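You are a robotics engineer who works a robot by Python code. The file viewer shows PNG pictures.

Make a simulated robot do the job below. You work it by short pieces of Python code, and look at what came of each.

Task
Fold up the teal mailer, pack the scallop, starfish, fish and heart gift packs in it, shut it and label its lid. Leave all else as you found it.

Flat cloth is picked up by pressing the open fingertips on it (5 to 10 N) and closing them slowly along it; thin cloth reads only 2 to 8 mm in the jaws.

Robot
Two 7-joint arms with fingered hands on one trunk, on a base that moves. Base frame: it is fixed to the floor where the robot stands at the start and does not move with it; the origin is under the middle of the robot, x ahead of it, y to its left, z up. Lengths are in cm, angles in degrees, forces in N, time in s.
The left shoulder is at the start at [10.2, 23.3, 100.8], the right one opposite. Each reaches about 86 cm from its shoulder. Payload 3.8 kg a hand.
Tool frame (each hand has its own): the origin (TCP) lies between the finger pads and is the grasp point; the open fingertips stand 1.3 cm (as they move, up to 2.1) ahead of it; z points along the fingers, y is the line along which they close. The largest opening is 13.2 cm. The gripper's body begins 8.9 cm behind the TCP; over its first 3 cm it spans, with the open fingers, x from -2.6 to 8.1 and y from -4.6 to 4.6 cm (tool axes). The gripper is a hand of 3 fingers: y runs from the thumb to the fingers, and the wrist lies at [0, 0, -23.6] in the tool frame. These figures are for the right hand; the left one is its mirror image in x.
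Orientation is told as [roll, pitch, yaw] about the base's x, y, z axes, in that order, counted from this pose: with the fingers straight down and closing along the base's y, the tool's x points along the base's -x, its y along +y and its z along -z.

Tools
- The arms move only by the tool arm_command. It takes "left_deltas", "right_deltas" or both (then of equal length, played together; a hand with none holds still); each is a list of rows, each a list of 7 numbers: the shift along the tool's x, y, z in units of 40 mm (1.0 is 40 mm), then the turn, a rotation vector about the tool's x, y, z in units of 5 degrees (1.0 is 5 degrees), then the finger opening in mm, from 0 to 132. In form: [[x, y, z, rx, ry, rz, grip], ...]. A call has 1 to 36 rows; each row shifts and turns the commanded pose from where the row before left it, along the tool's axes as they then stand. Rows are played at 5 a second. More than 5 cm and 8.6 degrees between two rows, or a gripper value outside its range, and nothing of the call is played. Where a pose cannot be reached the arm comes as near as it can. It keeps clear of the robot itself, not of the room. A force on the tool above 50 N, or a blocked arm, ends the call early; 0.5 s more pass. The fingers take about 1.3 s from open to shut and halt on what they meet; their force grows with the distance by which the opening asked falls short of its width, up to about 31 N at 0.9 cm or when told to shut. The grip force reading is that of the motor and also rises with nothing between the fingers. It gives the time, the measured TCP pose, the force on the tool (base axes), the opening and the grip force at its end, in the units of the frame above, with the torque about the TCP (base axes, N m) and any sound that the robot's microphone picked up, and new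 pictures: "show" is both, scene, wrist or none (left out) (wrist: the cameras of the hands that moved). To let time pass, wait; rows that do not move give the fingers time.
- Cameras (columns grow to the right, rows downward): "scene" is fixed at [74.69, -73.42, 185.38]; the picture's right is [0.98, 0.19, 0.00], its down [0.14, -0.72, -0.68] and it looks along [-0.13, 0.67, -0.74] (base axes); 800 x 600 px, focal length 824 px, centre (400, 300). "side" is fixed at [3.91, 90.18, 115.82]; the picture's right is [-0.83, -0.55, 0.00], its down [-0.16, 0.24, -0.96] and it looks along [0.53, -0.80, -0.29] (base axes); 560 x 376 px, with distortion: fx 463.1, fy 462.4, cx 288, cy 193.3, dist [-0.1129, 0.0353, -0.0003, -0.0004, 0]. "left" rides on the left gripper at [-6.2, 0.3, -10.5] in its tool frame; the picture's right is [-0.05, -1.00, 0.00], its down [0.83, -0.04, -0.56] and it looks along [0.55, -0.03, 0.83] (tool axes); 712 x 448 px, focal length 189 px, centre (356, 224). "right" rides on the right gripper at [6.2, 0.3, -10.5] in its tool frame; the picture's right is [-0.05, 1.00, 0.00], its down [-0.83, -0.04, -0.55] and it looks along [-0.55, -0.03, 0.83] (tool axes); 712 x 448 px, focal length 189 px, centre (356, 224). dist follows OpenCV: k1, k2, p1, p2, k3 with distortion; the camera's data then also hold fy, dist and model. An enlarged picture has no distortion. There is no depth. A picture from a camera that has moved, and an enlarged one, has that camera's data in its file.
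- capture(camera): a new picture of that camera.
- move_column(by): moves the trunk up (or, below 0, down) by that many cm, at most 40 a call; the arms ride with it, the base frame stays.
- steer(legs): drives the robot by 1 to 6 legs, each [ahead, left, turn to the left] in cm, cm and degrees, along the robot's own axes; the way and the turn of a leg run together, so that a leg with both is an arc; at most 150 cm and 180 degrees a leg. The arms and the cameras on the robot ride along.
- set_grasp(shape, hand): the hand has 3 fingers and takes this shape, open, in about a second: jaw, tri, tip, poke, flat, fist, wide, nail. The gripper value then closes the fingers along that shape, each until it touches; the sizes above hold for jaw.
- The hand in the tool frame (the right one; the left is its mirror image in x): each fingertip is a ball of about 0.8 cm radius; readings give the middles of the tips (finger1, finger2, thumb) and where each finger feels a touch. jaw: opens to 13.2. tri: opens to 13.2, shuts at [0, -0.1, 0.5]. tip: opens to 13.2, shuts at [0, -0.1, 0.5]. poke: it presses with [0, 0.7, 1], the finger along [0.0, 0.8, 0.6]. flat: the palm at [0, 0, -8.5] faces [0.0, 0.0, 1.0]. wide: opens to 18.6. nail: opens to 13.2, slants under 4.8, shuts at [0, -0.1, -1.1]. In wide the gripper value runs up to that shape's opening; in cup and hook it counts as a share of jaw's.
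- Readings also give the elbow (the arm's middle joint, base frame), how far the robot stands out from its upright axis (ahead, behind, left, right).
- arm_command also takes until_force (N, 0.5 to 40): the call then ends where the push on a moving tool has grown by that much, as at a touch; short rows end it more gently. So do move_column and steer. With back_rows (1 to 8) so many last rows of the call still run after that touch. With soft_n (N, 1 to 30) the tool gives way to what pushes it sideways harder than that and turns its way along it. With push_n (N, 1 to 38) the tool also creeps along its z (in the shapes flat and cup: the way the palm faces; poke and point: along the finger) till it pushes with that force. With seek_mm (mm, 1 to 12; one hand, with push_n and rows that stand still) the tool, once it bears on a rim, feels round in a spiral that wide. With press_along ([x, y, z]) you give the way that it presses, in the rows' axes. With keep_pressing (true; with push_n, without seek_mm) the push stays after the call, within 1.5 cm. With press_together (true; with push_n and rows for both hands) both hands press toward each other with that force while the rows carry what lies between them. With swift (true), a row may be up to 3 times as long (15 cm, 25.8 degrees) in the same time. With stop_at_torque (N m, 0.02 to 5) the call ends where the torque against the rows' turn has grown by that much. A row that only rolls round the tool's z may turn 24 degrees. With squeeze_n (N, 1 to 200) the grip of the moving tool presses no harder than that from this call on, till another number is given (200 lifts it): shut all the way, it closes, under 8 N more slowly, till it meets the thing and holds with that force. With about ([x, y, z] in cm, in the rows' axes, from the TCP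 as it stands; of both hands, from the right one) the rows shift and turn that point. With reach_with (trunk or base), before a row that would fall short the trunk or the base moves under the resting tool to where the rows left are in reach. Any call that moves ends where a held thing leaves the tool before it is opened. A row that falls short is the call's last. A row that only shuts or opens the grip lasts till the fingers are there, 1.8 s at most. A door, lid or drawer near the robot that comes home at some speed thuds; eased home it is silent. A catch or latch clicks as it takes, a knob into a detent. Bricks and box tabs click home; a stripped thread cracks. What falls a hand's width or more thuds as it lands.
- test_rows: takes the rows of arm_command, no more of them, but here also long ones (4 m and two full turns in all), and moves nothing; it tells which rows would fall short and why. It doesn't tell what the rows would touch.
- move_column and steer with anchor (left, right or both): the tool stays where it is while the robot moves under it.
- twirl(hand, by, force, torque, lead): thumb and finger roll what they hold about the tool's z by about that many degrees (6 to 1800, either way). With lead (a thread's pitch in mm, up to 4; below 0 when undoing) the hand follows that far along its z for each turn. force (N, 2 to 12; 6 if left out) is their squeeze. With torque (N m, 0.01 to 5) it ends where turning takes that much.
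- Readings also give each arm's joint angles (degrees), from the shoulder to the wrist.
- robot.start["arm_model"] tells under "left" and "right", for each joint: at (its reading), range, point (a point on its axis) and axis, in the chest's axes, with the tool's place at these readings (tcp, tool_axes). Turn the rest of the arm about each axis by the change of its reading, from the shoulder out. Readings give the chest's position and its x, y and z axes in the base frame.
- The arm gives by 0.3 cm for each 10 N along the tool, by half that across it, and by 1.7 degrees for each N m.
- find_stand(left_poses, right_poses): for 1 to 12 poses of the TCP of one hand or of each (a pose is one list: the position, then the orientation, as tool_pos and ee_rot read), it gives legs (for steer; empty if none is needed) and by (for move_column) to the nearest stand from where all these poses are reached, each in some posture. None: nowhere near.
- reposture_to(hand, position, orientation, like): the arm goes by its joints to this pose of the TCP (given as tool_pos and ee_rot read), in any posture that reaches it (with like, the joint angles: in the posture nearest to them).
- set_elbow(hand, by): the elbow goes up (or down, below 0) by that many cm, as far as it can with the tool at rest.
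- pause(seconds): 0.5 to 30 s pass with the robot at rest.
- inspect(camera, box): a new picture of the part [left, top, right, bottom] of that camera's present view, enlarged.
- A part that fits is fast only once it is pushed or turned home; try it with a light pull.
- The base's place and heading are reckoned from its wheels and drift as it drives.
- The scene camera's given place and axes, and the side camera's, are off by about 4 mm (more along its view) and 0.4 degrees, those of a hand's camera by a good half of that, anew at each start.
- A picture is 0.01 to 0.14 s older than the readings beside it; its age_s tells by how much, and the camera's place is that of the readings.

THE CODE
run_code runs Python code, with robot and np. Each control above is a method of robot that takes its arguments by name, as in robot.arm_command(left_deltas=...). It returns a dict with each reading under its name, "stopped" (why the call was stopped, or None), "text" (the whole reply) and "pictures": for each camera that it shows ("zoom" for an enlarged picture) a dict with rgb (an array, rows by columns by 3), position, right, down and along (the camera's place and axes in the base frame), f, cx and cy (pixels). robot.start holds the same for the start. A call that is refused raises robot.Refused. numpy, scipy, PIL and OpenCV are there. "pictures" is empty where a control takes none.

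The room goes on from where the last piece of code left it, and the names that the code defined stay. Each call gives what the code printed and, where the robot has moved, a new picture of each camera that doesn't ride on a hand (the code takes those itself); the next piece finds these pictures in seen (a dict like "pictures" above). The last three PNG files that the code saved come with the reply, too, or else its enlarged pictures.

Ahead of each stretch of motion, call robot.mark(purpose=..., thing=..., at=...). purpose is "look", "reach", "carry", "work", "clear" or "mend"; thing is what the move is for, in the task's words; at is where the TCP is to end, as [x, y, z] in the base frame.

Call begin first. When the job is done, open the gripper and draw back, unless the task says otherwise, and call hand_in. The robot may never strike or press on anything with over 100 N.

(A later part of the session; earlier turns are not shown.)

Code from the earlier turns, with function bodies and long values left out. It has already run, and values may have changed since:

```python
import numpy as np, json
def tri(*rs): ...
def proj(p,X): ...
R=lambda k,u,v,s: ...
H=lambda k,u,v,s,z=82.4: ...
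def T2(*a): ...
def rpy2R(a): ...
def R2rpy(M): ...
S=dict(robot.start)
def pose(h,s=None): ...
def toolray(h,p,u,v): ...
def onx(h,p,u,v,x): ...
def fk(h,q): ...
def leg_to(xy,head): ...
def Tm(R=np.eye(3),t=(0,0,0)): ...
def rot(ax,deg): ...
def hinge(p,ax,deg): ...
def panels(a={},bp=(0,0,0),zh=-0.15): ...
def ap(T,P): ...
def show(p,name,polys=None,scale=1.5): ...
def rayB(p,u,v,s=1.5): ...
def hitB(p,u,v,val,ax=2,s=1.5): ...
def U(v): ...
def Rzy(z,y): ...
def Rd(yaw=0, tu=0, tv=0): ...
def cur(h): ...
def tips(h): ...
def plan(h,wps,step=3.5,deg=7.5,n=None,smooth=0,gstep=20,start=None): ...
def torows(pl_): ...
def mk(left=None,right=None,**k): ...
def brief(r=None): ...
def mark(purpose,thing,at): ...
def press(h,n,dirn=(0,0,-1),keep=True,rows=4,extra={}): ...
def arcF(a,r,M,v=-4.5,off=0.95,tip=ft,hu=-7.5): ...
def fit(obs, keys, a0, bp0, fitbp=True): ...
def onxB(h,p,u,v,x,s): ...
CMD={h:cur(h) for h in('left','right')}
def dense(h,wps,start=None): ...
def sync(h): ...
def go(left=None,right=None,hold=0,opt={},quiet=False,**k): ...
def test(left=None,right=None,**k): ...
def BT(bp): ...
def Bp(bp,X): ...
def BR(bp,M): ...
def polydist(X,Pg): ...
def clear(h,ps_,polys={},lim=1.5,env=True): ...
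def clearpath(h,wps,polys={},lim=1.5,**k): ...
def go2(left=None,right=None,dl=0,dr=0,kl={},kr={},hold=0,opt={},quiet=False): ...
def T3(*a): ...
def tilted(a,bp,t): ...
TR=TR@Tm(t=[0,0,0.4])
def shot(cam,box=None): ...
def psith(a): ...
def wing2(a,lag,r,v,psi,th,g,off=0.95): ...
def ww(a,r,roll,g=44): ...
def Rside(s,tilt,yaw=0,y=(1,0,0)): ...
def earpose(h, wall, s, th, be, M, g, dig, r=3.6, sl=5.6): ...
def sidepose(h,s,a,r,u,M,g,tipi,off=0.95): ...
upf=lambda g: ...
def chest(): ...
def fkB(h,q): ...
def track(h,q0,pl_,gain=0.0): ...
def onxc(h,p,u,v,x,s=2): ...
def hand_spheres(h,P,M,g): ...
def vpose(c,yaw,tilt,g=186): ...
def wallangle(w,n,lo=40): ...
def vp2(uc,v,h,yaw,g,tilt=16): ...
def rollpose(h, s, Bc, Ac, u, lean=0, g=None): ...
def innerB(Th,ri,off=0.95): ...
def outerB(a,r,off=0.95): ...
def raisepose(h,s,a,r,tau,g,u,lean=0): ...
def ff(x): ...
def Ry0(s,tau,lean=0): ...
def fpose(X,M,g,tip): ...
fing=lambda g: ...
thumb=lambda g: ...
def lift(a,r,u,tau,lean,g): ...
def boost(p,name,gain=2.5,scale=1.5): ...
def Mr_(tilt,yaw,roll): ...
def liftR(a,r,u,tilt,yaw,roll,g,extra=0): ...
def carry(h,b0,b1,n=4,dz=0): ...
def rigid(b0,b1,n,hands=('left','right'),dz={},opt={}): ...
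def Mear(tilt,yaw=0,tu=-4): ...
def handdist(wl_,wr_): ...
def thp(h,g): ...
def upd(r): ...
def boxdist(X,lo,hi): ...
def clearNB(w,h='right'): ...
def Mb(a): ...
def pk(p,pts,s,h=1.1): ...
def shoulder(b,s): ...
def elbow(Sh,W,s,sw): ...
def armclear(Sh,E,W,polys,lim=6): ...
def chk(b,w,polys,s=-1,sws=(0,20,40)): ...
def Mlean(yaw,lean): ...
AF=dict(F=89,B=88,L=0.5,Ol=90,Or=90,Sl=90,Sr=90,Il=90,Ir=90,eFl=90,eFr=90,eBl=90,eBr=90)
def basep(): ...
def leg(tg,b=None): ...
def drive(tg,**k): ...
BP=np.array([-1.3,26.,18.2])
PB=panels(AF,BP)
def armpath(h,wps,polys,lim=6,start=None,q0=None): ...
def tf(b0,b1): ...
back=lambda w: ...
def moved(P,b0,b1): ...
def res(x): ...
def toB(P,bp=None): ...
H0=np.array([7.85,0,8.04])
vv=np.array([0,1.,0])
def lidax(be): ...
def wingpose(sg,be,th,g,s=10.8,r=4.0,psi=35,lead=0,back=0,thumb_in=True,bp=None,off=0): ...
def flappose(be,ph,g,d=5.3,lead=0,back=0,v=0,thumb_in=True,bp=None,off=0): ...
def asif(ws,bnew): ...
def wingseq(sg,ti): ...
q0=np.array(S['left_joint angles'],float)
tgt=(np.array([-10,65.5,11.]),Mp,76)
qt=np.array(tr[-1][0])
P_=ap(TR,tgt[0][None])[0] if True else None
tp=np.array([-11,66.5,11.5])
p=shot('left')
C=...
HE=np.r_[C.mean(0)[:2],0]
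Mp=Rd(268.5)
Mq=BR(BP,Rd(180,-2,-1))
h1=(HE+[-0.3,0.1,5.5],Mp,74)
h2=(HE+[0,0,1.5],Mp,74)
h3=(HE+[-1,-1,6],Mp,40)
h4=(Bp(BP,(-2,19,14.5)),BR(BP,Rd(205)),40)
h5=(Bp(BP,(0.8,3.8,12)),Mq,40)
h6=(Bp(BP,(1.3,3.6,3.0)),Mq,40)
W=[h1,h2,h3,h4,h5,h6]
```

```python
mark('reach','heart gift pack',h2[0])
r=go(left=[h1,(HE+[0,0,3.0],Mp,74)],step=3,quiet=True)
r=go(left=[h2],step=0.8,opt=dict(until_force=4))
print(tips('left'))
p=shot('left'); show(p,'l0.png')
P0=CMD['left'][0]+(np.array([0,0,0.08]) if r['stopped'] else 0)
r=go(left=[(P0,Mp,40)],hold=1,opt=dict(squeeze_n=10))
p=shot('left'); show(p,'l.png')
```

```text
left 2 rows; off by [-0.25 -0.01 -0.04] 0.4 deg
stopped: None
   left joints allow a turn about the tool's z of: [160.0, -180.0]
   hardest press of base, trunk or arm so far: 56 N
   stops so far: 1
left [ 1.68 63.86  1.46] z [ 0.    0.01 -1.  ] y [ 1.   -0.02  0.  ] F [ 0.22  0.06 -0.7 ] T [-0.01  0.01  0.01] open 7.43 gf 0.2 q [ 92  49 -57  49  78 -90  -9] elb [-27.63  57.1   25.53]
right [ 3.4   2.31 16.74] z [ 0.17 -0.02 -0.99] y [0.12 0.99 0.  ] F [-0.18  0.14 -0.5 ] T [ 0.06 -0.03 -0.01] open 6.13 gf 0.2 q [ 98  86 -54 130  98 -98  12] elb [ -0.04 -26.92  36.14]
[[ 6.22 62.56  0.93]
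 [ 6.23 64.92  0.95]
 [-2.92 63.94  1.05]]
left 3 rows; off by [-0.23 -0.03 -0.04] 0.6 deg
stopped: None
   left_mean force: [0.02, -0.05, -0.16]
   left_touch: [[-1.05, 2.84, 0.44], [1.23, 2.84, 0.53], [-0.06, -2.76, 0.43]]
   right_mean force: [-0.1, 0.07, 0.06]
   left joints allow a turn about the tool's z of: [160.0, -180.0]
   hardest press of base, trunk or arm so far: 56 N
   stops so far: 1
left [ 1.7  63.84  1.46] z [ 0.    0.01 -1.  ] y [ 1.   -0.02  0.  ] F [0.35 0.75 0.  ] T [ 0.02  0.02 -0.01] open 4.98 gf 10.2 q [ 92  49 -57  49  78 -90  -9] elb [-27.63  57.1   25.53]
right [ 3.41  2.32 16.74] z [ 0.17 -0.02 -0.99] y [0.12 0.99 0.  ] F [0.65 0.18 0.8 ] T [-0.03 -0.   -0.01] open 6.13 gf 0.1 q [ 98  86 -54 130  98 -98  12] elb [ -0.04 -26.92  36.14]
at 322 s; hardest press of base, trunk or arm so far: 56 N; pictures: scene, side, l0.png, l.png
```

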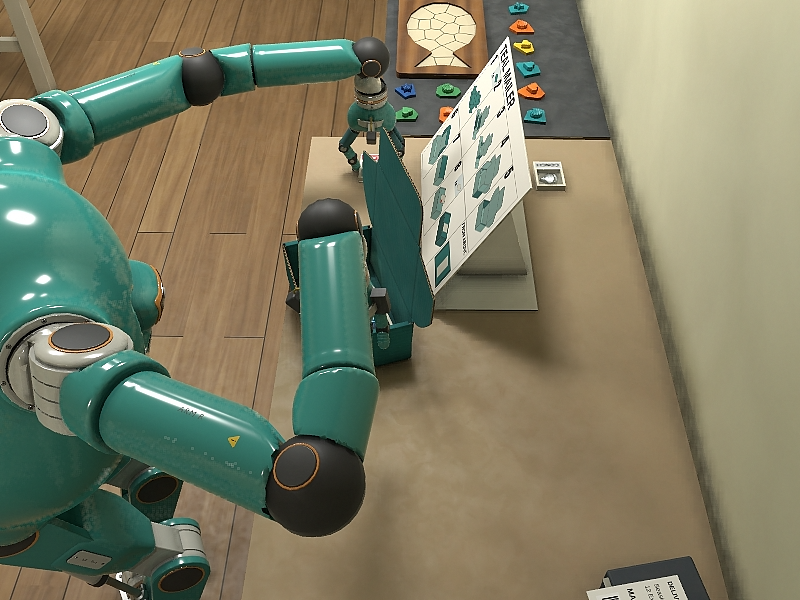

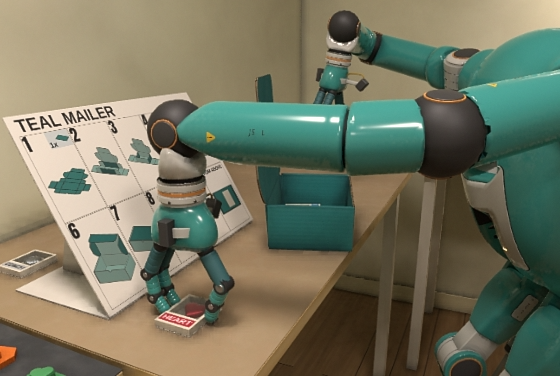

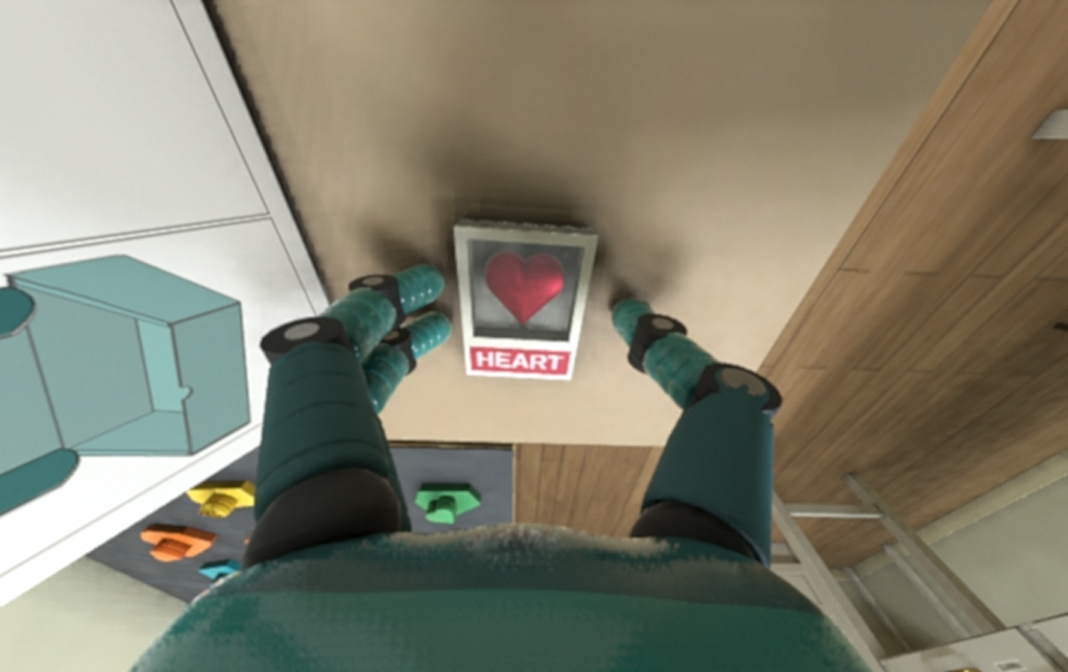

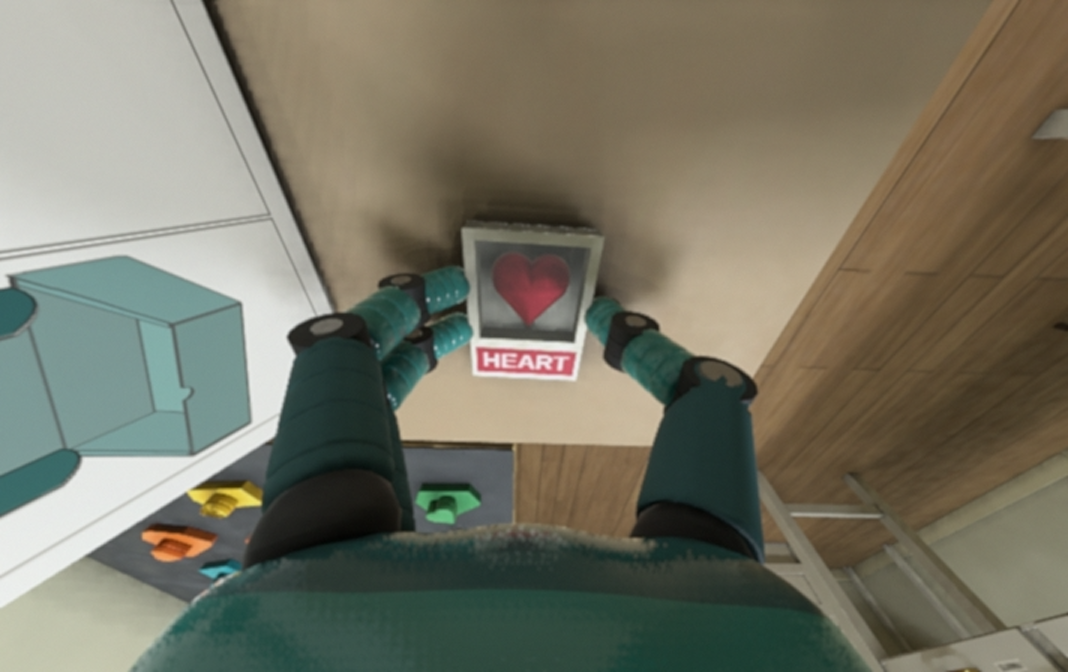

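```python
h3=(HE+[-1.5,-0.5,5],Mp,40); h35=(np.array([-7,55,12.]),Rd(245),40); h4=(Bp(BP,(-3,17,14.5)),BR(BP,Rd(197)),40); h5=(Bp(BP,(0.9,3.8,11.5)),Mq,40)
W=[h3,h35,h4,h5]
test(left=W); armpath('left',W,PB); clearpath('left',W,PB,lim=4)
mark('carry','heart gift pack',h6[0])
r=go(left=W,step=3.2)
p=shot('left'); show(p,'l.png',PB)
```

```text
8 rows: ['every row is in reach']
left arm {'T': (5.4, 27, '12/12')} | last q [ 103.   37.  -59.   96.   85. -104.  -18.] elbow [-22.  51.  28.] min elbow h 27 qmin [  91.   37.  -59.   56.   80. -106.  -18.] qmax [103.  67. -50. 109.  94. -94.  -4.]
left {'table': (0.5, 'f1tip', '0/31'), 'Dl': (3.3, 'f2p', '16/31'), 'Ol': (3.0, 'thtip', '28/31'), 'Il': (3.0, 'thtip', '28/31'), 'L': (3.4, 'conn', '31/31'), 'T': (3.4, 'conn', '31/31')}
left 15 rows; off by [-0.18 -0.04 -0.15] 0.7 deg
stopped: None
   left_touch: [[-1.17, 2.69, 0.44], [1.2, 2.75, 0.6], [0.06, -2.72, 0.44]]
   left joints allow a turn about the tool's z of: [150.0, -190.0]
   hardest press of base, trunk or arm so far: 56 N
   stops so far: 1
left [-1.82 29.85 11.35] z [ 0.02  0.04 -1.  ] y [ 0.31 -0.95 -0.03] F [-0.62  1.03  0.  ] T [-0.02 -0.01  0.  ] open 4.95 gf 10.5 q [108  39 -66  96  90 -99 -17] elb [-21.62  51.69  30.84]
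right [ 3.4   2.34 16.73] z [ 0.17 -0.02 -0.99] y [0.12 0.99 0.  ] F [ 0.9  -0.07  0.5 ] T [0.03 0.03 0.  ] open 6.13 gf 0.1 q [ 98  86 -53 130  99 -99  12] elb [  0.19 -26.99  35.59]
at 326 s; hardest press of base, trunk or arm so far: 56 N; pictures: scene, side, l.png
```

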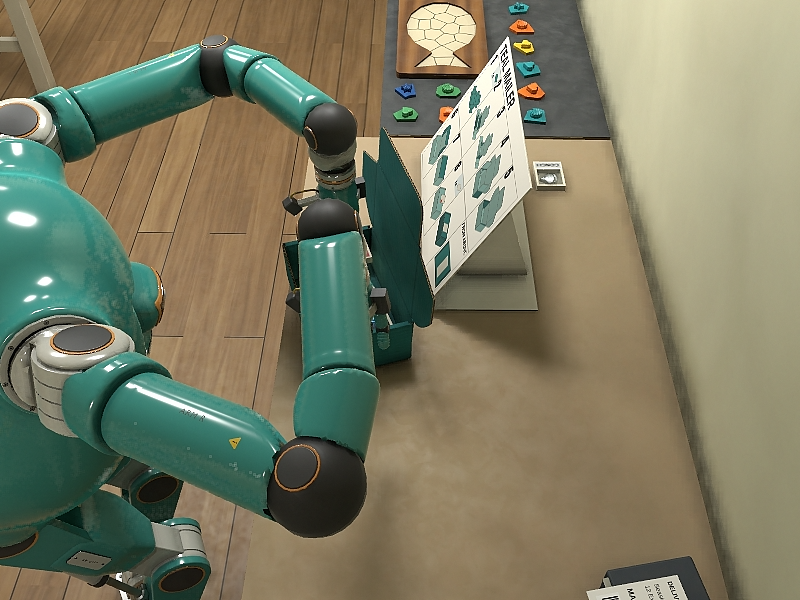

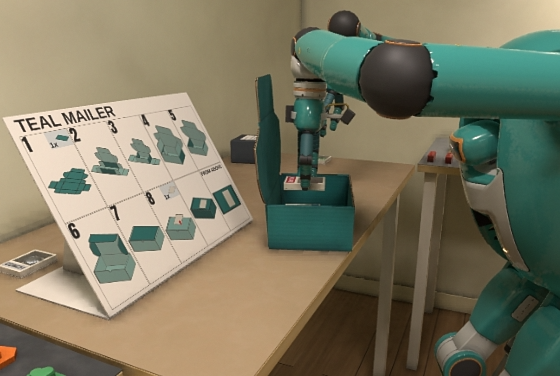

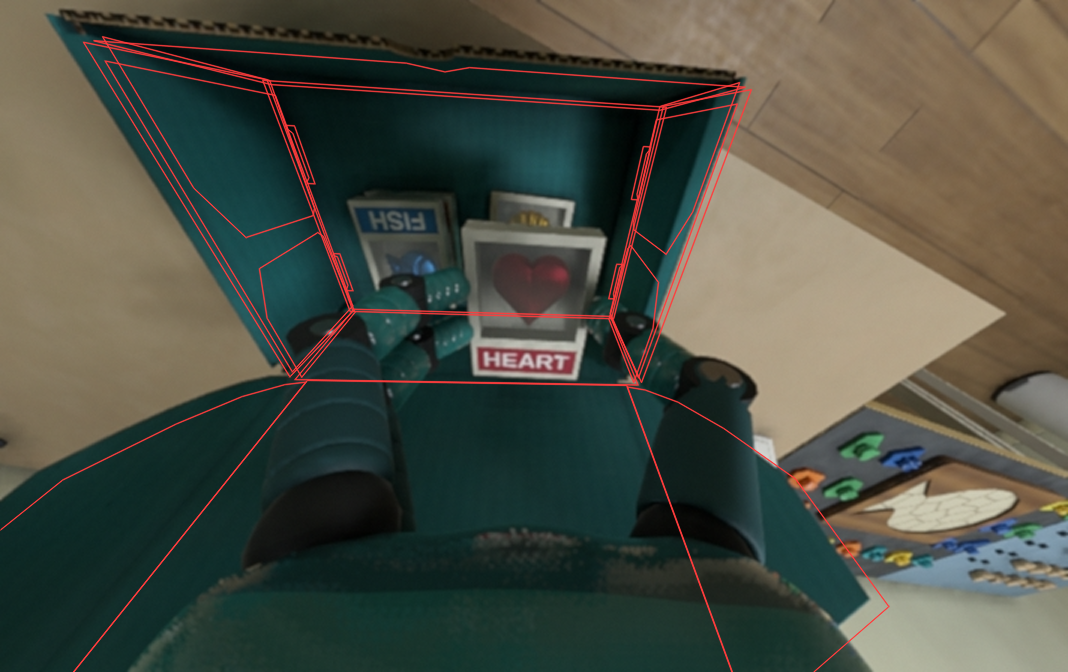

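```python
a_,b_=toB(hitB(p,489,199,1.4)),toB(hitB(p,573,203,1.4)); print(a_,b_)
cu,cv=(a_[0]+b_[0])/2+3.6,(a_[1]+b_[1])/2
print(cu,cv)
cv=min(cv,3.6)
w=[(Bp(BP,(cu+0.1,cv,4.4)),Mq,40)]; w2=[(Bp(BP,(cu+0.1,cv,2.5)),Mq,40)]
mark('carry','heart gift pack',w2[-1][0])
r=go(left=w,step=2.0,quiet=True)
r=go(left=w2,step=0.5,opt=dict(until_force=2.5))
print(toB(cur('left')[0]))
p=shot('left'); show(p,'l.png')
```

```text
[-2.22  0.91  1.4 ] [-2.22  6.42  1.4 ]
1.3794813053915096 3.662611938856759
>> stopped: stopped in row 4 (left hand): the force on the tool changed by as much as was asked; the commanded pose now lies on the row's line, as far along as the tool got
left 4 rows; off by [-0.12 -0.1   0.47] 0.5 deg
stopped: stopped in row 4 (left hand): the force on the tool changed by as much as was asked; the commanded pose now lies on the row's line, as far along as the tool got
   left_touch: [[-1.15, 2.68, 0.48], [1.2, 2.75, 0.49], [-0.01, -2.68, 0.38]]
   left joints allow a turn about the tool's z of: [150.0, -190.0]
   hardest press of base, trunk or arm so far: 56 N
   stops so far: 1
   stopped in row 4 (left hand): the force on the tool changed by as much as was asked; the commanded pose now lies on the row's line, as far along as the tool got
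left [-1.14 29.78  2.97] z [ 0.02  0.04 -1.  ] y [ 0.31 -0.95 -0.03] F [-0.3   0.57  1.1 ] T [-0.01  0.05 -0.02] open 4.93 gf 9.9 q [101  37 -71  95  82 -91 -18] elb [-21.91  51.11  26.43]
right [ 3.37  2.33 16.72] z [ 0.17 -0.02 -0.99] y [0.12 0.99 0.  ] F [-0.47  0.19 -0.3 ] T [-0.02 -0.01 -0.02] open 6.13 gf 0.0 q [ 98  86 -53 130  98 -99  12] elb [ -0.16 -26.81  35.83]
[1.34 3.54 2.97]
at 328 s; hardest press of base, trunk or arm so far: 56 N; pictures: scene, side, l.png
```

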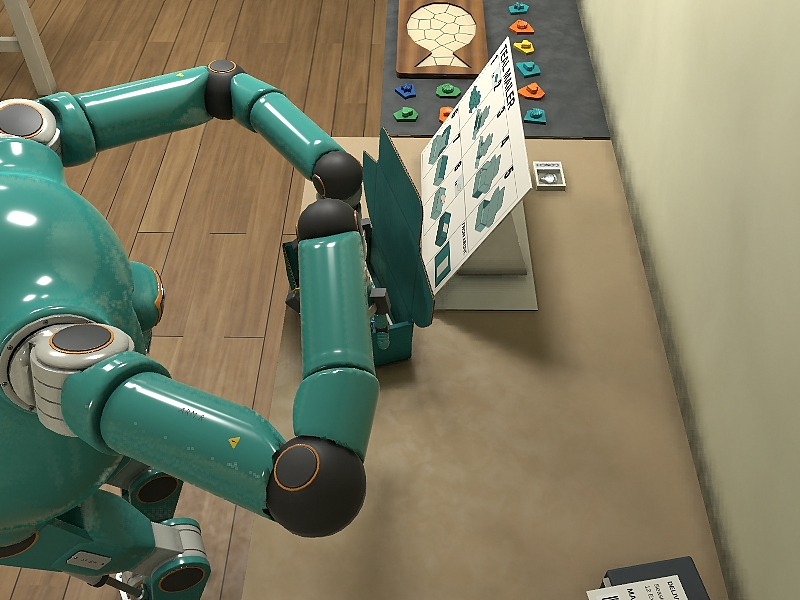

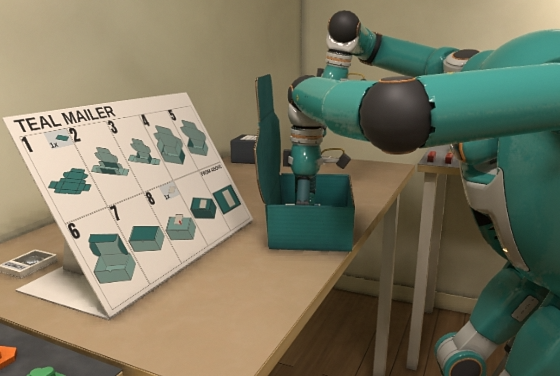

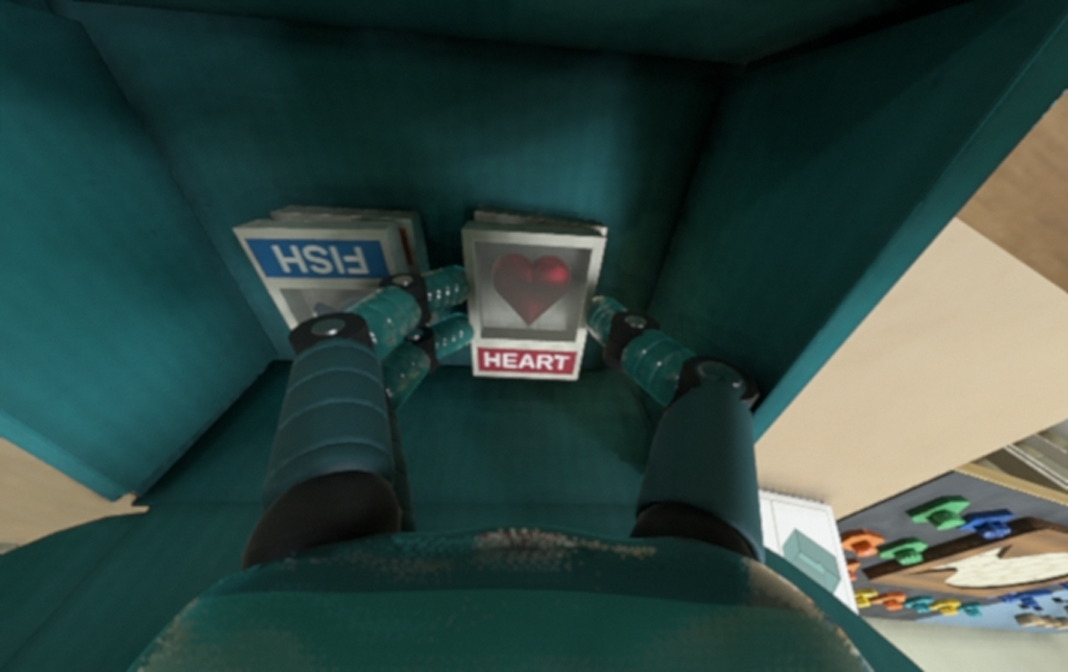

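```python
def flapseq(v=0):
    return [flappose(93,0,45,lead=25,back=5,v=v),flappose(93,0,45,lead=25,v=v)]+[flappose(93,t,0,lead=25-0.45*t,v=v) for t in (25,50,75,105)]+[flappose(93,95,45,lead=-22,back=6,v=v)]
for du in (-52,-55,-58):
    bn=np.r_[Bp(BP,(du,0,0))[:2],18.2]
    for h,sg in (('right',-1),('left',1)):
        ws=asif((flapseq(-2) if h=='right' else [(Bp(BP,(0,5,14)),Mq,60),(Bp(BP,(-2,20,20)),BR(BP,Rd(220)),50)])+wingseq(sg,True),bn)
        print(du,h,end=' ')
        try: test(**{h:ws},step=12,deg=25)
        except Exception as e: print('ERR',e)
        armpath(h,ws,{})
```

```text
-52 right 20 rows: ['right hand would fall short: row 6, 7, 8, 9, 10, 11 (row 6: the arm would meet the other arm; short by 2.6 cm and 17.0 degrees; another posture of the arm reaches the last pose; with reach_with the robot looks for a place from which the rows are in reach)']
right arm {} | last q [  86.   55. -100.  140.  -35. -100.  201.] elbow [  4. -15.  21.] min elbow h 21 qmin [  86.   38. -100.   74.  -35. -113.   20.] qmax [127.  80. -53. 145. 113. -64. 201.]
-52 left 14 rows: ['every row is in reach']
left arm {} | last q [ 80.  57. -94. 140. -37. -96. 197.] elbow [-34.  60.  20.] min elbow h 20 qmin [  80.   39.  -94.   88.  -37. -105.  -19.] qmax [109.  73. -50. 146. 111. -66. 197.]
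-55 right 21 rows: ['right hand would fall short: row 7, 8, 9, 10, 11 (row 7: the arm would meet the other arm; short by 2.5 cm and 15.0 degrees; another posture of the arm reaches the last pose; with reach_with the robot looks for a place from which the rows are in reach)']
right arm {} | last q [ 86.  57. -97. 136. -32. -94. 202.] elbow [  4. -15.  22.] min elbow h 22 qmin [  86.   35.  -97.   65.  -32. -106.   19.] qmax [129.  80. -53. 140. 112. -64. 202.]
-55 left 14 rows: ['every row is in reach']
left arm {} | last q [ 79.  58. -89. 136. -34. -90. 198.] elbow [-35.  60.  20.] min elbow h 20 qmin [  79.   39.  -89.   79.  -34. -105.  -24.] qmax [110.  69. -50. 141. 110. -68. 198.]
-58 right 21 rows: ['right hand would fall short: row 7, 8, 9, 10, 11 (row 7: the arm would meet the other arm; short by 1.1 cm and 7.0 degrees; another posture of the arm reaches the last pose; with reach_with the robot looks for a place from which the rows are in reach)']
right arm {} | last q [ 87.  57. -95. 131. -30. -89. 204.] elbow [  4. -15.  23.] min elbow h 23 qmin [  87.   31.  -95.   54.  -30. -104.   19.] qmax [128.  80. -54. 135. 112. -64. 204.]
-58 left 14 rows: ['every row is in reach']
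left arm {} | last q [ 78.  58. -85. 131. -32. -84. 198.] elbow [-35.  61.  20.] min elbow h 20 qmin [  78.   38.  -85.   69.  -32. -106.  -30.] qmax [111.  66. -51. 135. 108. -69. 198.]
at 328 s; hardest press of base, trunk or arm so far: 56 N; pictures: scene, side
```

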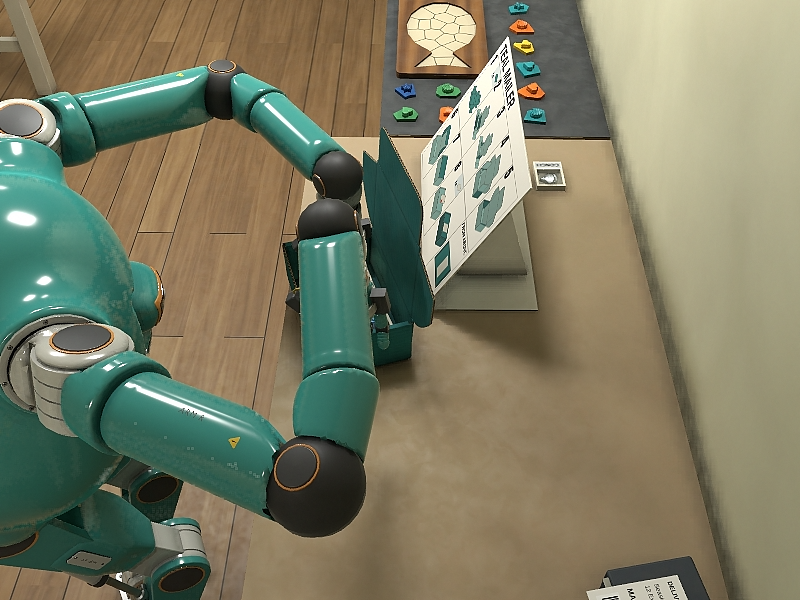

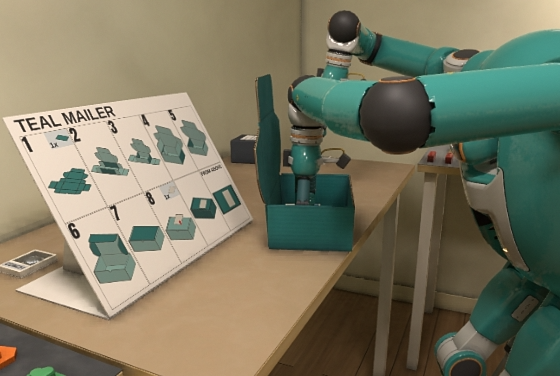

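```python
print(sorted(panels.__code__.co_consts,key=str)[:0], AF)
import itertools
def PN(be=93,ph=0,tl=0,tr=0,bp=None):
    bp=BP if bp is None else bp
    P=dict(panels(AF,bp)); es,er=lidax(be)
    def X(s,r,v): return Bp(bp,H0+s*es+r*er+v*vv)
    P['L']=np.array([X(0,0,-10.5),X(14.5,0,-10.5),X(14.5,0,10.5),X(0,0,10.5)])
    c,s_=np.cos(np.radians(ph)),np.sin(np.radians(ph))
    P['T']=np.array([X(14.5+d*c,d*s_,v) for d,v in [(0,-10.03),(5.6,-10.03),(6.8,-9.5),(7.35,-8.3),(7.35,8.3),(6.8,9.5),(5.6,10.03),(0,10.03)]])
    for k,sg,t in (('Dl',1,tl),('Dr',-1,tr)):
        c,s_=np.cos(np.radians(t)),np.sin(np.radians(t))
        P[k]=np.array([X(s,r*s_,sg*(10.5+r*c)) for s,r in [(0.15,0),(0.4,1.15),(1.4,3),(3.3,5),(6.3,7.2),(11.2,7.2),(13.7,0)]])
    return P
PSI=40
def WP(sg,be,th,g,lead,**k): return wingpose(sg,be,th,g,psi=PSI,lead=lead,thumb_in=False,**k)
for be,th,ld in [(93,0,15),(93,50,0),(93,98,-14),(65,96,-14),(37,96,-14)]:
    P=PN(be,55,th,th); w=WP(-1,be,th,2,ld); wl=WP(1,be,th,2,ld)
    print(be,th,toB(w[0]).round(1),clear('right',w,{k:v for k,v in P.items() if k!='Dr'},lim=3),handdist(wl,w))
def wingseq(sg): return [WP(sg,93,0,45,15,back=6),WP(sg,93,0,45,15)]+[WP(sg,93,t,0,15-0.3*t) for t in (25,50,75,98)]+[WP(sg,b,96,0,-14) for b in (75,55,37)]
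def FP(be,ph,g,lead,**k): return flappose(be,ph,g,lead=lead,thumb_in=False,**k)
def flapseq(v=0):
    return [FP(93,0,45,25,back=5,v=v),FP(93,0,45,25,v=v)]+[FP(93,t,0,25-0.45*t,v=v) for t in (25,50,75,105)]+[FP(93,95,45,-22,back=6,v=v)]
for du in (-54,-58):
    bn=np.r_[Bp(BP,(du,0,0))[:2],18.2]
    for h,sg in (('right',-1),('left',1)):
        ws=asif((flapseq(0) if h=='right' else [(Bp(BP,(0,5,14)),Mq,60),(Bp(BP,(-2,20,22)),BR(BP,Rd(140)),50)])+wingseq(sg),bn)
        print(du,h,end=' '); armpath(h,ws,{})
```

```text
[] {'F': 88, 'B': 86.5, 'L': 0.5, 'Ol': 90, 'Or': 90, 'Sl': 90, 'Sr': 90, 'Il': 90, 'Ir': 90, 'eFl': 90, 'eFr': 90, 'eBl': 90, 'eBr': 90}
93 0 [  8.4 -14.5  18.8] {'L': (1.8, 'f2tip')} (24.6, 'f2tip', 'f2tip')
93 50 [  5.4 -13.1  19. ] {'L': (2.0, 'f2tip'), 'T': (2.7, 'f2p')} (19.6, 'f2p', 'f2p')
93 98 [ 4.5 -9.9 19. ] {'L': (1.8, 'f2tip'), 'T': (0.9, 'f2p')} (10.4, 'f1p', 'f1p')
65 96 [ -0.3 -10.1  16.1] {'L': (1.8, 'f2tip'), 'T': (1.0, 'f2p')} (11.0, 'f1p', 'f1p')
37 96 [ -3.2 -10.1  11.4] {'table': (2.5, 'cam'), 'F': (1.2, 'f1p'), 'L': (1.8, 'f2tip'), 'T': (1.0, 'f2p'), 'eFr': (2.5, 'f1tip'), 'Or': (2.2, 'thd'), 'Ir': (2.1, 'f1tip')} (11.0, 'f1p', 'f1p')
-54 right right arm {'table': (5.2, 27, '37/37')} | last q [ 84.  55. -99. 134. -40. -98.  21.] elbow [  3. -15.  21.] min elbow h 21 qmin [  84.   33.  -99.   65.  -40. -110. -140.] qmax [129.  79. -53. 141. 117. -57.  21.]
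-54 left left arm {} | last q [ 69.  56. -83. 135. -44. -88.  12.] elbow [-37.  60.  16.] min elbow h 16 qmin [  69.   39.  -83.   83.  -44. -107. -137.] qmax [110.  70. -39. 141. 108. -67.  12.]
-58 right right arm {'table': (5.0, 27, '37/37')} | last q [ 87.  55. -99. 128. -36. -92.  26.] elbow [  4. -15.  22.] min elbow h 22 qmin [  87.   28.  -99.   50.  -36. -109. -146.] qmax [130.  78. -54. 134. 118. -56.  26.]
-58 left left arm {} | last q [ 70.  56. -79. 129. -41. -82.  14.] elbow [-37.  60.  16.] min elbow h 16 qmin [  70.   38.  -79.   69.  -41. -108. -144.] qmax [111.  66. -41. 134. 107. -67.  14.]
at 328 s; hardest press of base, trunk or arm so far: 56 N; pictures: none, as the robot has not moved
```

```python
Pc=CMD['left'][0]
wa=[(Pc+BR(BP,np.eye(3))@np.array([0,-0.12,0]),Mq,60)]
wb=[(Bp(BP,(1.0,3.6,12.5)),Mq,60),(Bp(BP,(-1.5,16,22)),BR(BP,Rd(140)),50),WP(1,93,0,45,15,back=7.5)]
test(left=wa+wb); armpath('left',wa+wb,PB); clearpath('left',wa+wb,PB,lim=3)
mark('clear','heart gift pack',wb[0][0])
r=go(left=wa,hold=1,quiet=True)
print(r['left_opening'],r['left_ft_force'])
r=go(left=wb[:1],step=3,quiet=True)
pA=shot('left'); show(pA,'l.png')
```

```text
11 rows: ['every row is in reach']
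left arm {'T': (3.6, 27, '1/12')} | last q [  88.   68.  -33.   91.  111.  -83. -136.] elbow [-37.  63.  29.] min elbow h 28 qmin [  88.   38.  -69.   91.   85. -108. -136.] qmax [110.  69. -33. 103. 111. -83. -18.]
left {'table': (1.9, 'f1tip', '0/28'), 'base': (1.4, 'f1tip', '0/28'), 'L': (2.6, 'conn', '0/28'), 'eFl': (1.9, 'thm', '1/28'), 'eBl': (1.1, 'thm', '1/28'), 'Ol': (1.2, 'thp', '1/28'), 'Il': (0.8, 'thp', '1/28')}
5.74 [0.0, 0.0, 0.6]
at 330 s; hardest press of base, trunk or arm so far: 56 N; pictures: scene, side, l.png
```

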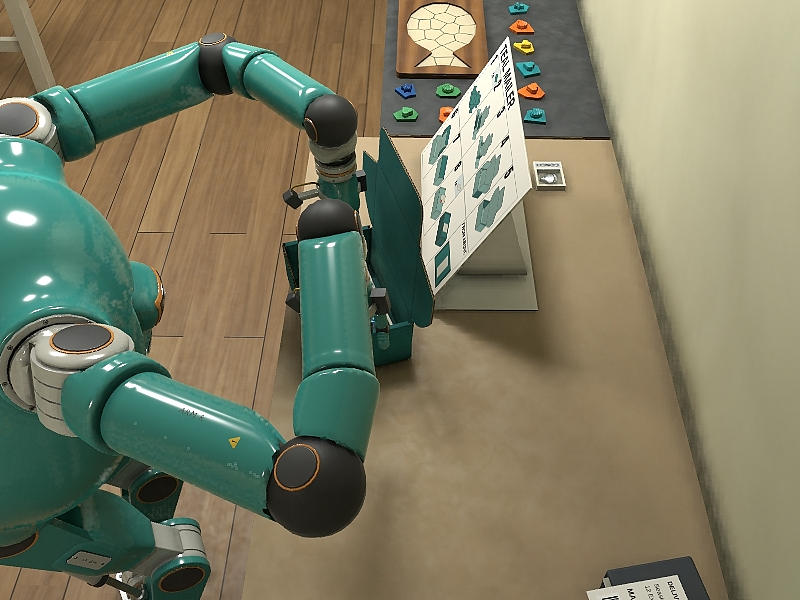

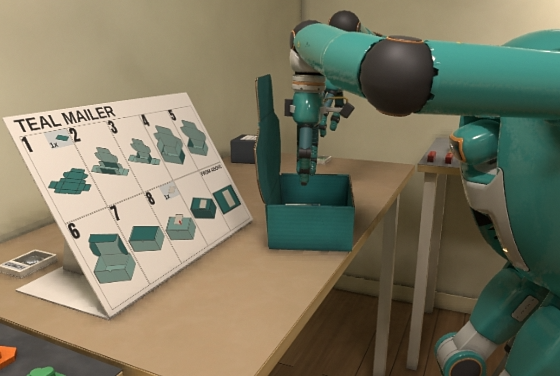

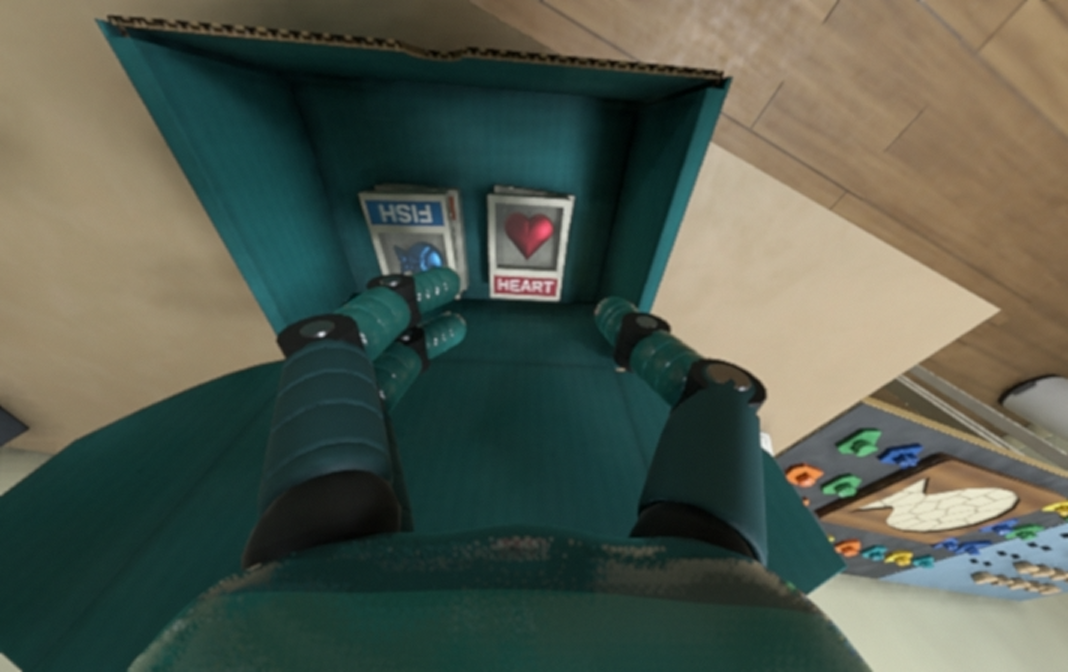

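```python
wl=wb[1:]
wr=[(Bp(BP,(-3,-16,28)),BR(BP,Rd(35)),50),FP(93,0,45,25,back=7)]
test(left=wl,right=wr); armpath('right',wr,PB); clearpath('right',wr,PB,lim=4); clearpath('left',wl,PB,lim=4)
a=plan('left',wl,n=18); b=plan('right',wr,n=18)
print(min(handdist(x,y)[0] for x,y in zip(a[1:],b[1:])))
```

```text
10 rows: ['every row is in reach']
right arm {} | last q [ 127.   40.  -54.   85.   84. -114. -102.] elbow [ 1. -1. 42.] min elbow h 36 qmin [ 101.   40.  -54.   85.   84. -119. -102.] qmax [ 127.   83.  -47.  127.  113. -102.    1.]
right {'T': (2.9, 'thtip', '20/24')}
left {'L': (3.5, 'conn', '0/21'), 'T': (3.4, 'conn', '0/21'), 'Dl': (3.6, 'thtip', '17/21')}
Traceback (most recent call last):
  File "code160", line 5, in <module>
    print(min(handdist(x,y)[0] for x,y in zip(a[1:],b[1:])))
          ~~~^^^^^^^^^^^^^^^^^^^^^^^^^^^^^^^^^^^^^^^^^^^^^^
  File "code160", line 5, in <genexpr>
    print(min(handdist(x,y)[0] for x,y in zip(a[1:],b[1:])))
              ~~~~~~~~^^^^^
  File "code92", line 12, in handdist
    X,r,n=hand_spheres('left',*wl_); Y,s,m=hand_spheres('right',*wr_)
          ~~~~~~~~~~~~^^^^^^^^^^^^^
TypeError: hand_spheres() takes 4 positional arguments but 20 were given
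at 330 s; hardest press of base, trunk or arm so far: 56 N; pictures: scene, side
```

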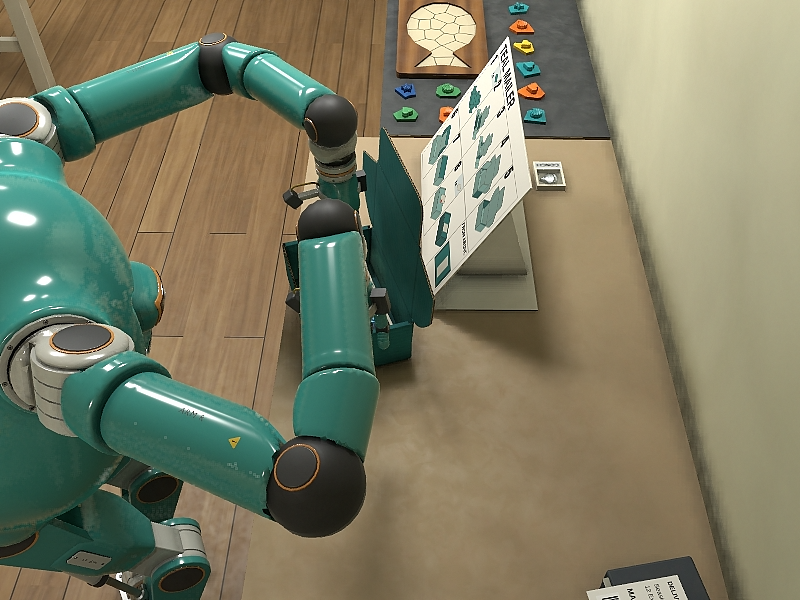

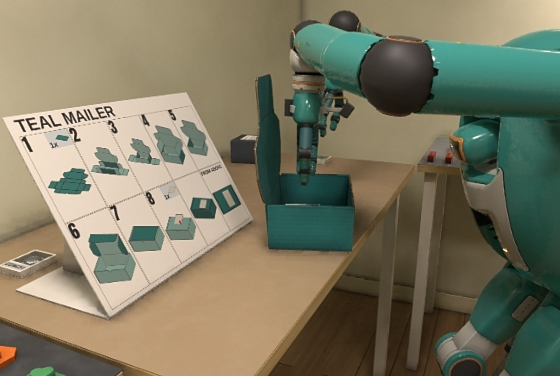

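```python
wr=[(Bp(BP,(-3,-16,28)),BR(BP,Rd(35,-20,0)),50),FP(93,0,45,25,back=7)]
print(BR((0,0,-BP[2]),wr[0][1])[:,2])
test(left=wl,right=wr); clearpath('right',wr,PB,lim=4)
mark('reach','teal mailer',wr[-1][0])
r=go(left=wl,right=wr,step=3.2)
bn=np.r_[Bp(BP,(-55.5,0,0))[:2],18.2]
r=drive(tuple(bn),anchor='both')
print(basep(),toB(cur('left')[0]),toB(cur('right')[0]),toB(wl[-1][0]),toB(wr[-1][0]))
pl=shot('left'); show(pl,'l.png',PB); pr=shot('right'); show(pr,'r.png',PB)
```

```text
[ 0.34 -0.   -0.94]
10 rows: ['every row is in reach']
right {'T': (3.1, 'thtip', '20/24')}
left 16 rows; off by [-0.06  0.36  0.07] 0.2 deg
right 16 rows; off by [ 0.11  0.2  -0.13] 0.1 deg
stopped: None
   left joints allow a turn about the tool's z of: [30.0, -340.0]
   right joints allow a turn about the tool's z of: [270.0, -70.0]
   hardest press of base, trunk or arm so far: 56 N
   stops so far: 1
left [-0.91 46.67 24.54] z [ 0.4  -0.52 -0.75] y [-0.88 -0.46 -0.15] F [-1.02 -0.52  0.2 ] T [-0.02  0.02  0.01] open 4.6 gf 0.1 q [  91   72  -42   91  116  -78 -138] elb [-38.13  63.14  31.27]
right [ 4.76 28.16 34.17] z [ 0.35  0.12 -0.93] y [-0.88 -0.29 -0.37] F [-0.92 -0.54  0.2 ] T [ 0.01 -0.    0.  ] open 4.57 gf 0.1 q [ 137   45  -71   85   96 -102 -102] elb [-0.2  -2.78 46.64]
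leg [-8.4, 4.1, -7.4] -> [-53.61   8.57  18.11]
stopped: None
   hardest press of base, trunk or arm so far: 56 N
   stops so far: 1
left [-1.15 46.51 24.52] z [ 0.4  -0.53 -0.75] y [-0.88 -0.46 -0.15] F [-0.1   0.02 -0.4 ] T [-0.01  0.   -0.04] open 4.62 gf 0.1 q [  94   69  -44   77  113  -80 -142] elb [-38.37  61.14  31.28]
right [ 4.67 27.86 34.19] z [ 0.35  0.11 -0.93] y [-0.88 -0.28 -0.37] F [0.15 0.28 0.3 ] T [ 0.02 -0.01  0.08] open 4.57 gf 0.1 q [ 136   33  -72   58   90  -98 -124] elb [-12.28  -1.22  45.33]
[-53.61   8.57  18.11] [ 6.55 19.43 24.52] [ 6.25 -0.1  34.19] [ 6.77 19.16 24.47] [ 6.26 -0.   34.3 ]
at 336 s; hardest press of base, trunk or arm so far: 56 N; pictures: scene, side, l.png, r.png
```

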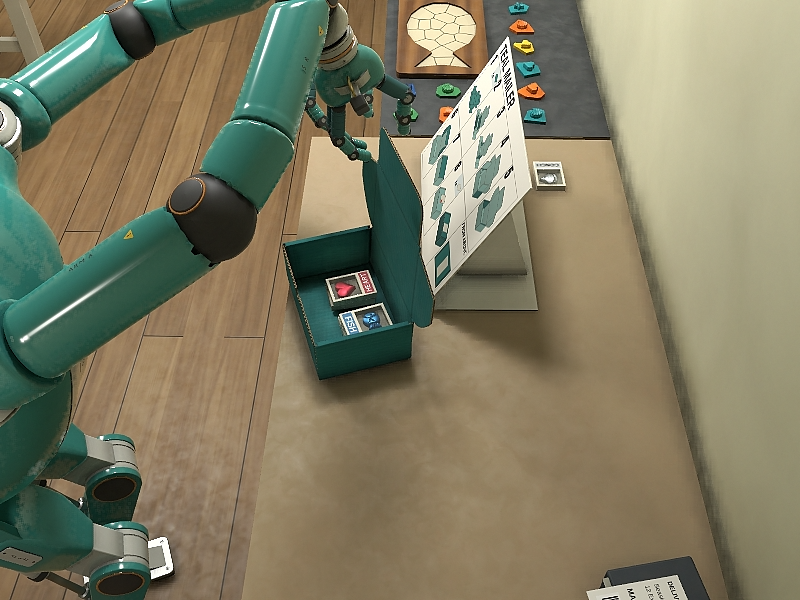

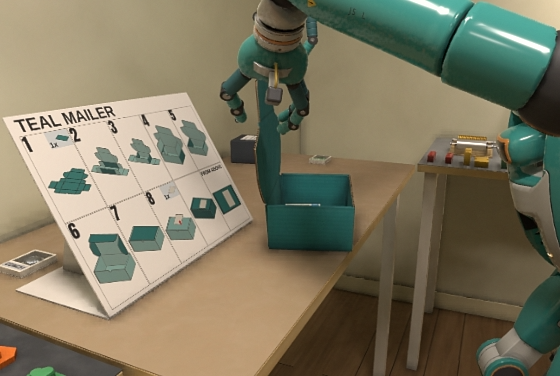

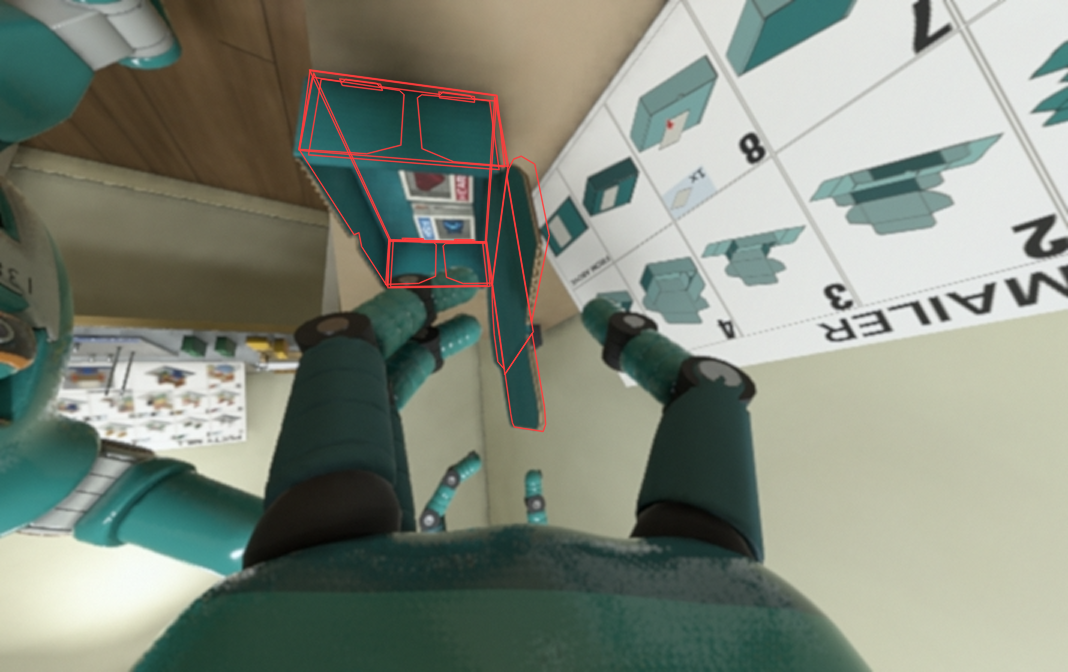

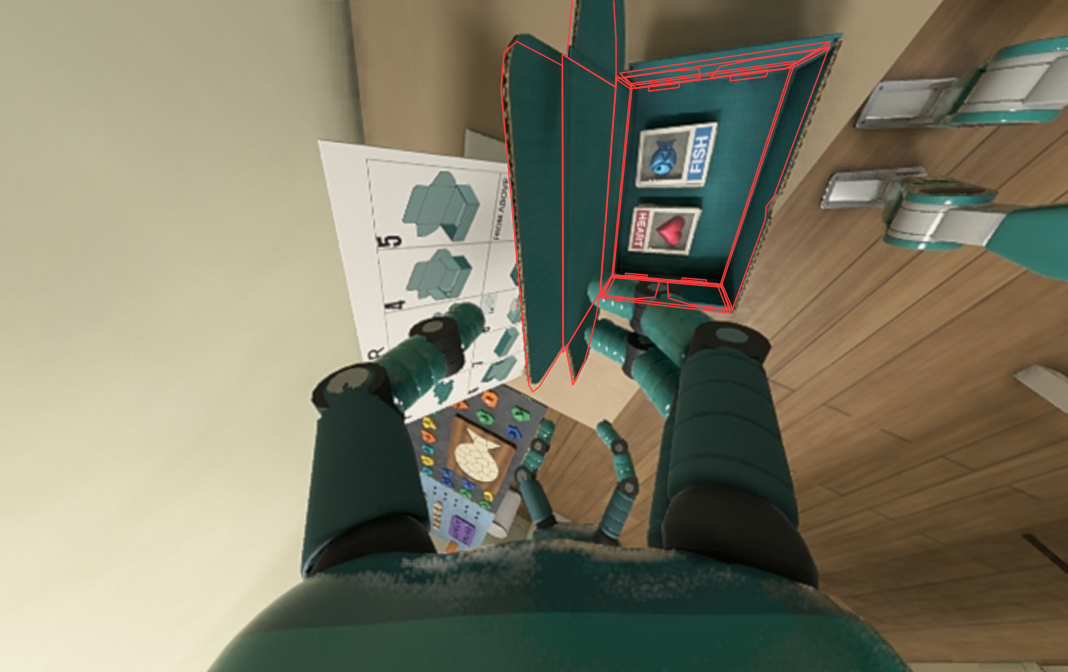

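```python
BP=np.r_[Bp(BP,(-0.22,-0.3,0))[:2],18.2]; PB=panels(AF,BP); print(BP)
def WP(sg,be,th,g,lead,back=0,s=10.6,r=3.9,psi=None,**k): return wingpose(sg,be,th,g,psi=PSI if psi is None else psi,lead=lead,thumb_in=False,back=back+0.45,s=s,r=r,**k)
def FP(be,ph,g,lead,back=0,**k): return flappose(be,ph,g,lead=lead,thumb_in=False,back=back+0.45,**k)
wl=[WP(1,93,0,34,12)]; wr=[FP(93,0,34,22,v=1)]
test(left=wl,right=wr); clearpath('left',wl,PB,lim=1.5); clearpath('right',wr,PB,lim=1.5)
mark('reach','teal mailer',wr[-1][0])
r=go(left=wl,right=wr,step=1.8,opt=dict(until_force=3))
pl=shot('left'); show(pl,'l.png',PB); pr=shot('right'); show(pr,'r.png',PB)
```

```text
[-1.42 25.65 18.2 ]
2 rows: ['every row is in reach']
left {'Dl': (1.3, 'thtip', '5/6')}
right {'T': (1.0, 'thtip', '3/5')}
left 5 rows; off by [ 0.07 -0.    0.05] 0.1 deg
right 5 rows; off by [ 0.26  0.14 -0.05] 0.6 deg
stopped: None
   left joints allow a turn about the tool's z of: [30.0, -340.0]
   right joints allow a turn about the tool's z of: [300.0, -40.0]
   hardest press of base, trunk or arm so far: 56 N
   stops so far: 1
left [ 1.98 42.19 19.02] z [ 0.36 -0.54 -0.76] y [-0.89 -0.44 -0.11] F [-0.71  0.03  0.4 ] T [-0.02  0.04  0.03] open 3.48 gf 0.0 q [  93   61  -46   75  109  -76 -141] elb [-35.24  59.31  28.95]
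right [ 6.83 29.46 28.19] z [ 0.31  0.11 -0.94] y [-0.9  -0.29 -0.33] F [ 0.69 -0.13 -0.7 ] T [-0.   -0.01  0.  ] open 3.51 gf 0.1 q [ 130   30  -72   54   88  -94 -127] elb [-11.23   0.24  42.2 ]
at 340 s; hardest press of base, trunk or arm so far: 56 N; pictures: scene, side, l.png, r.png
```

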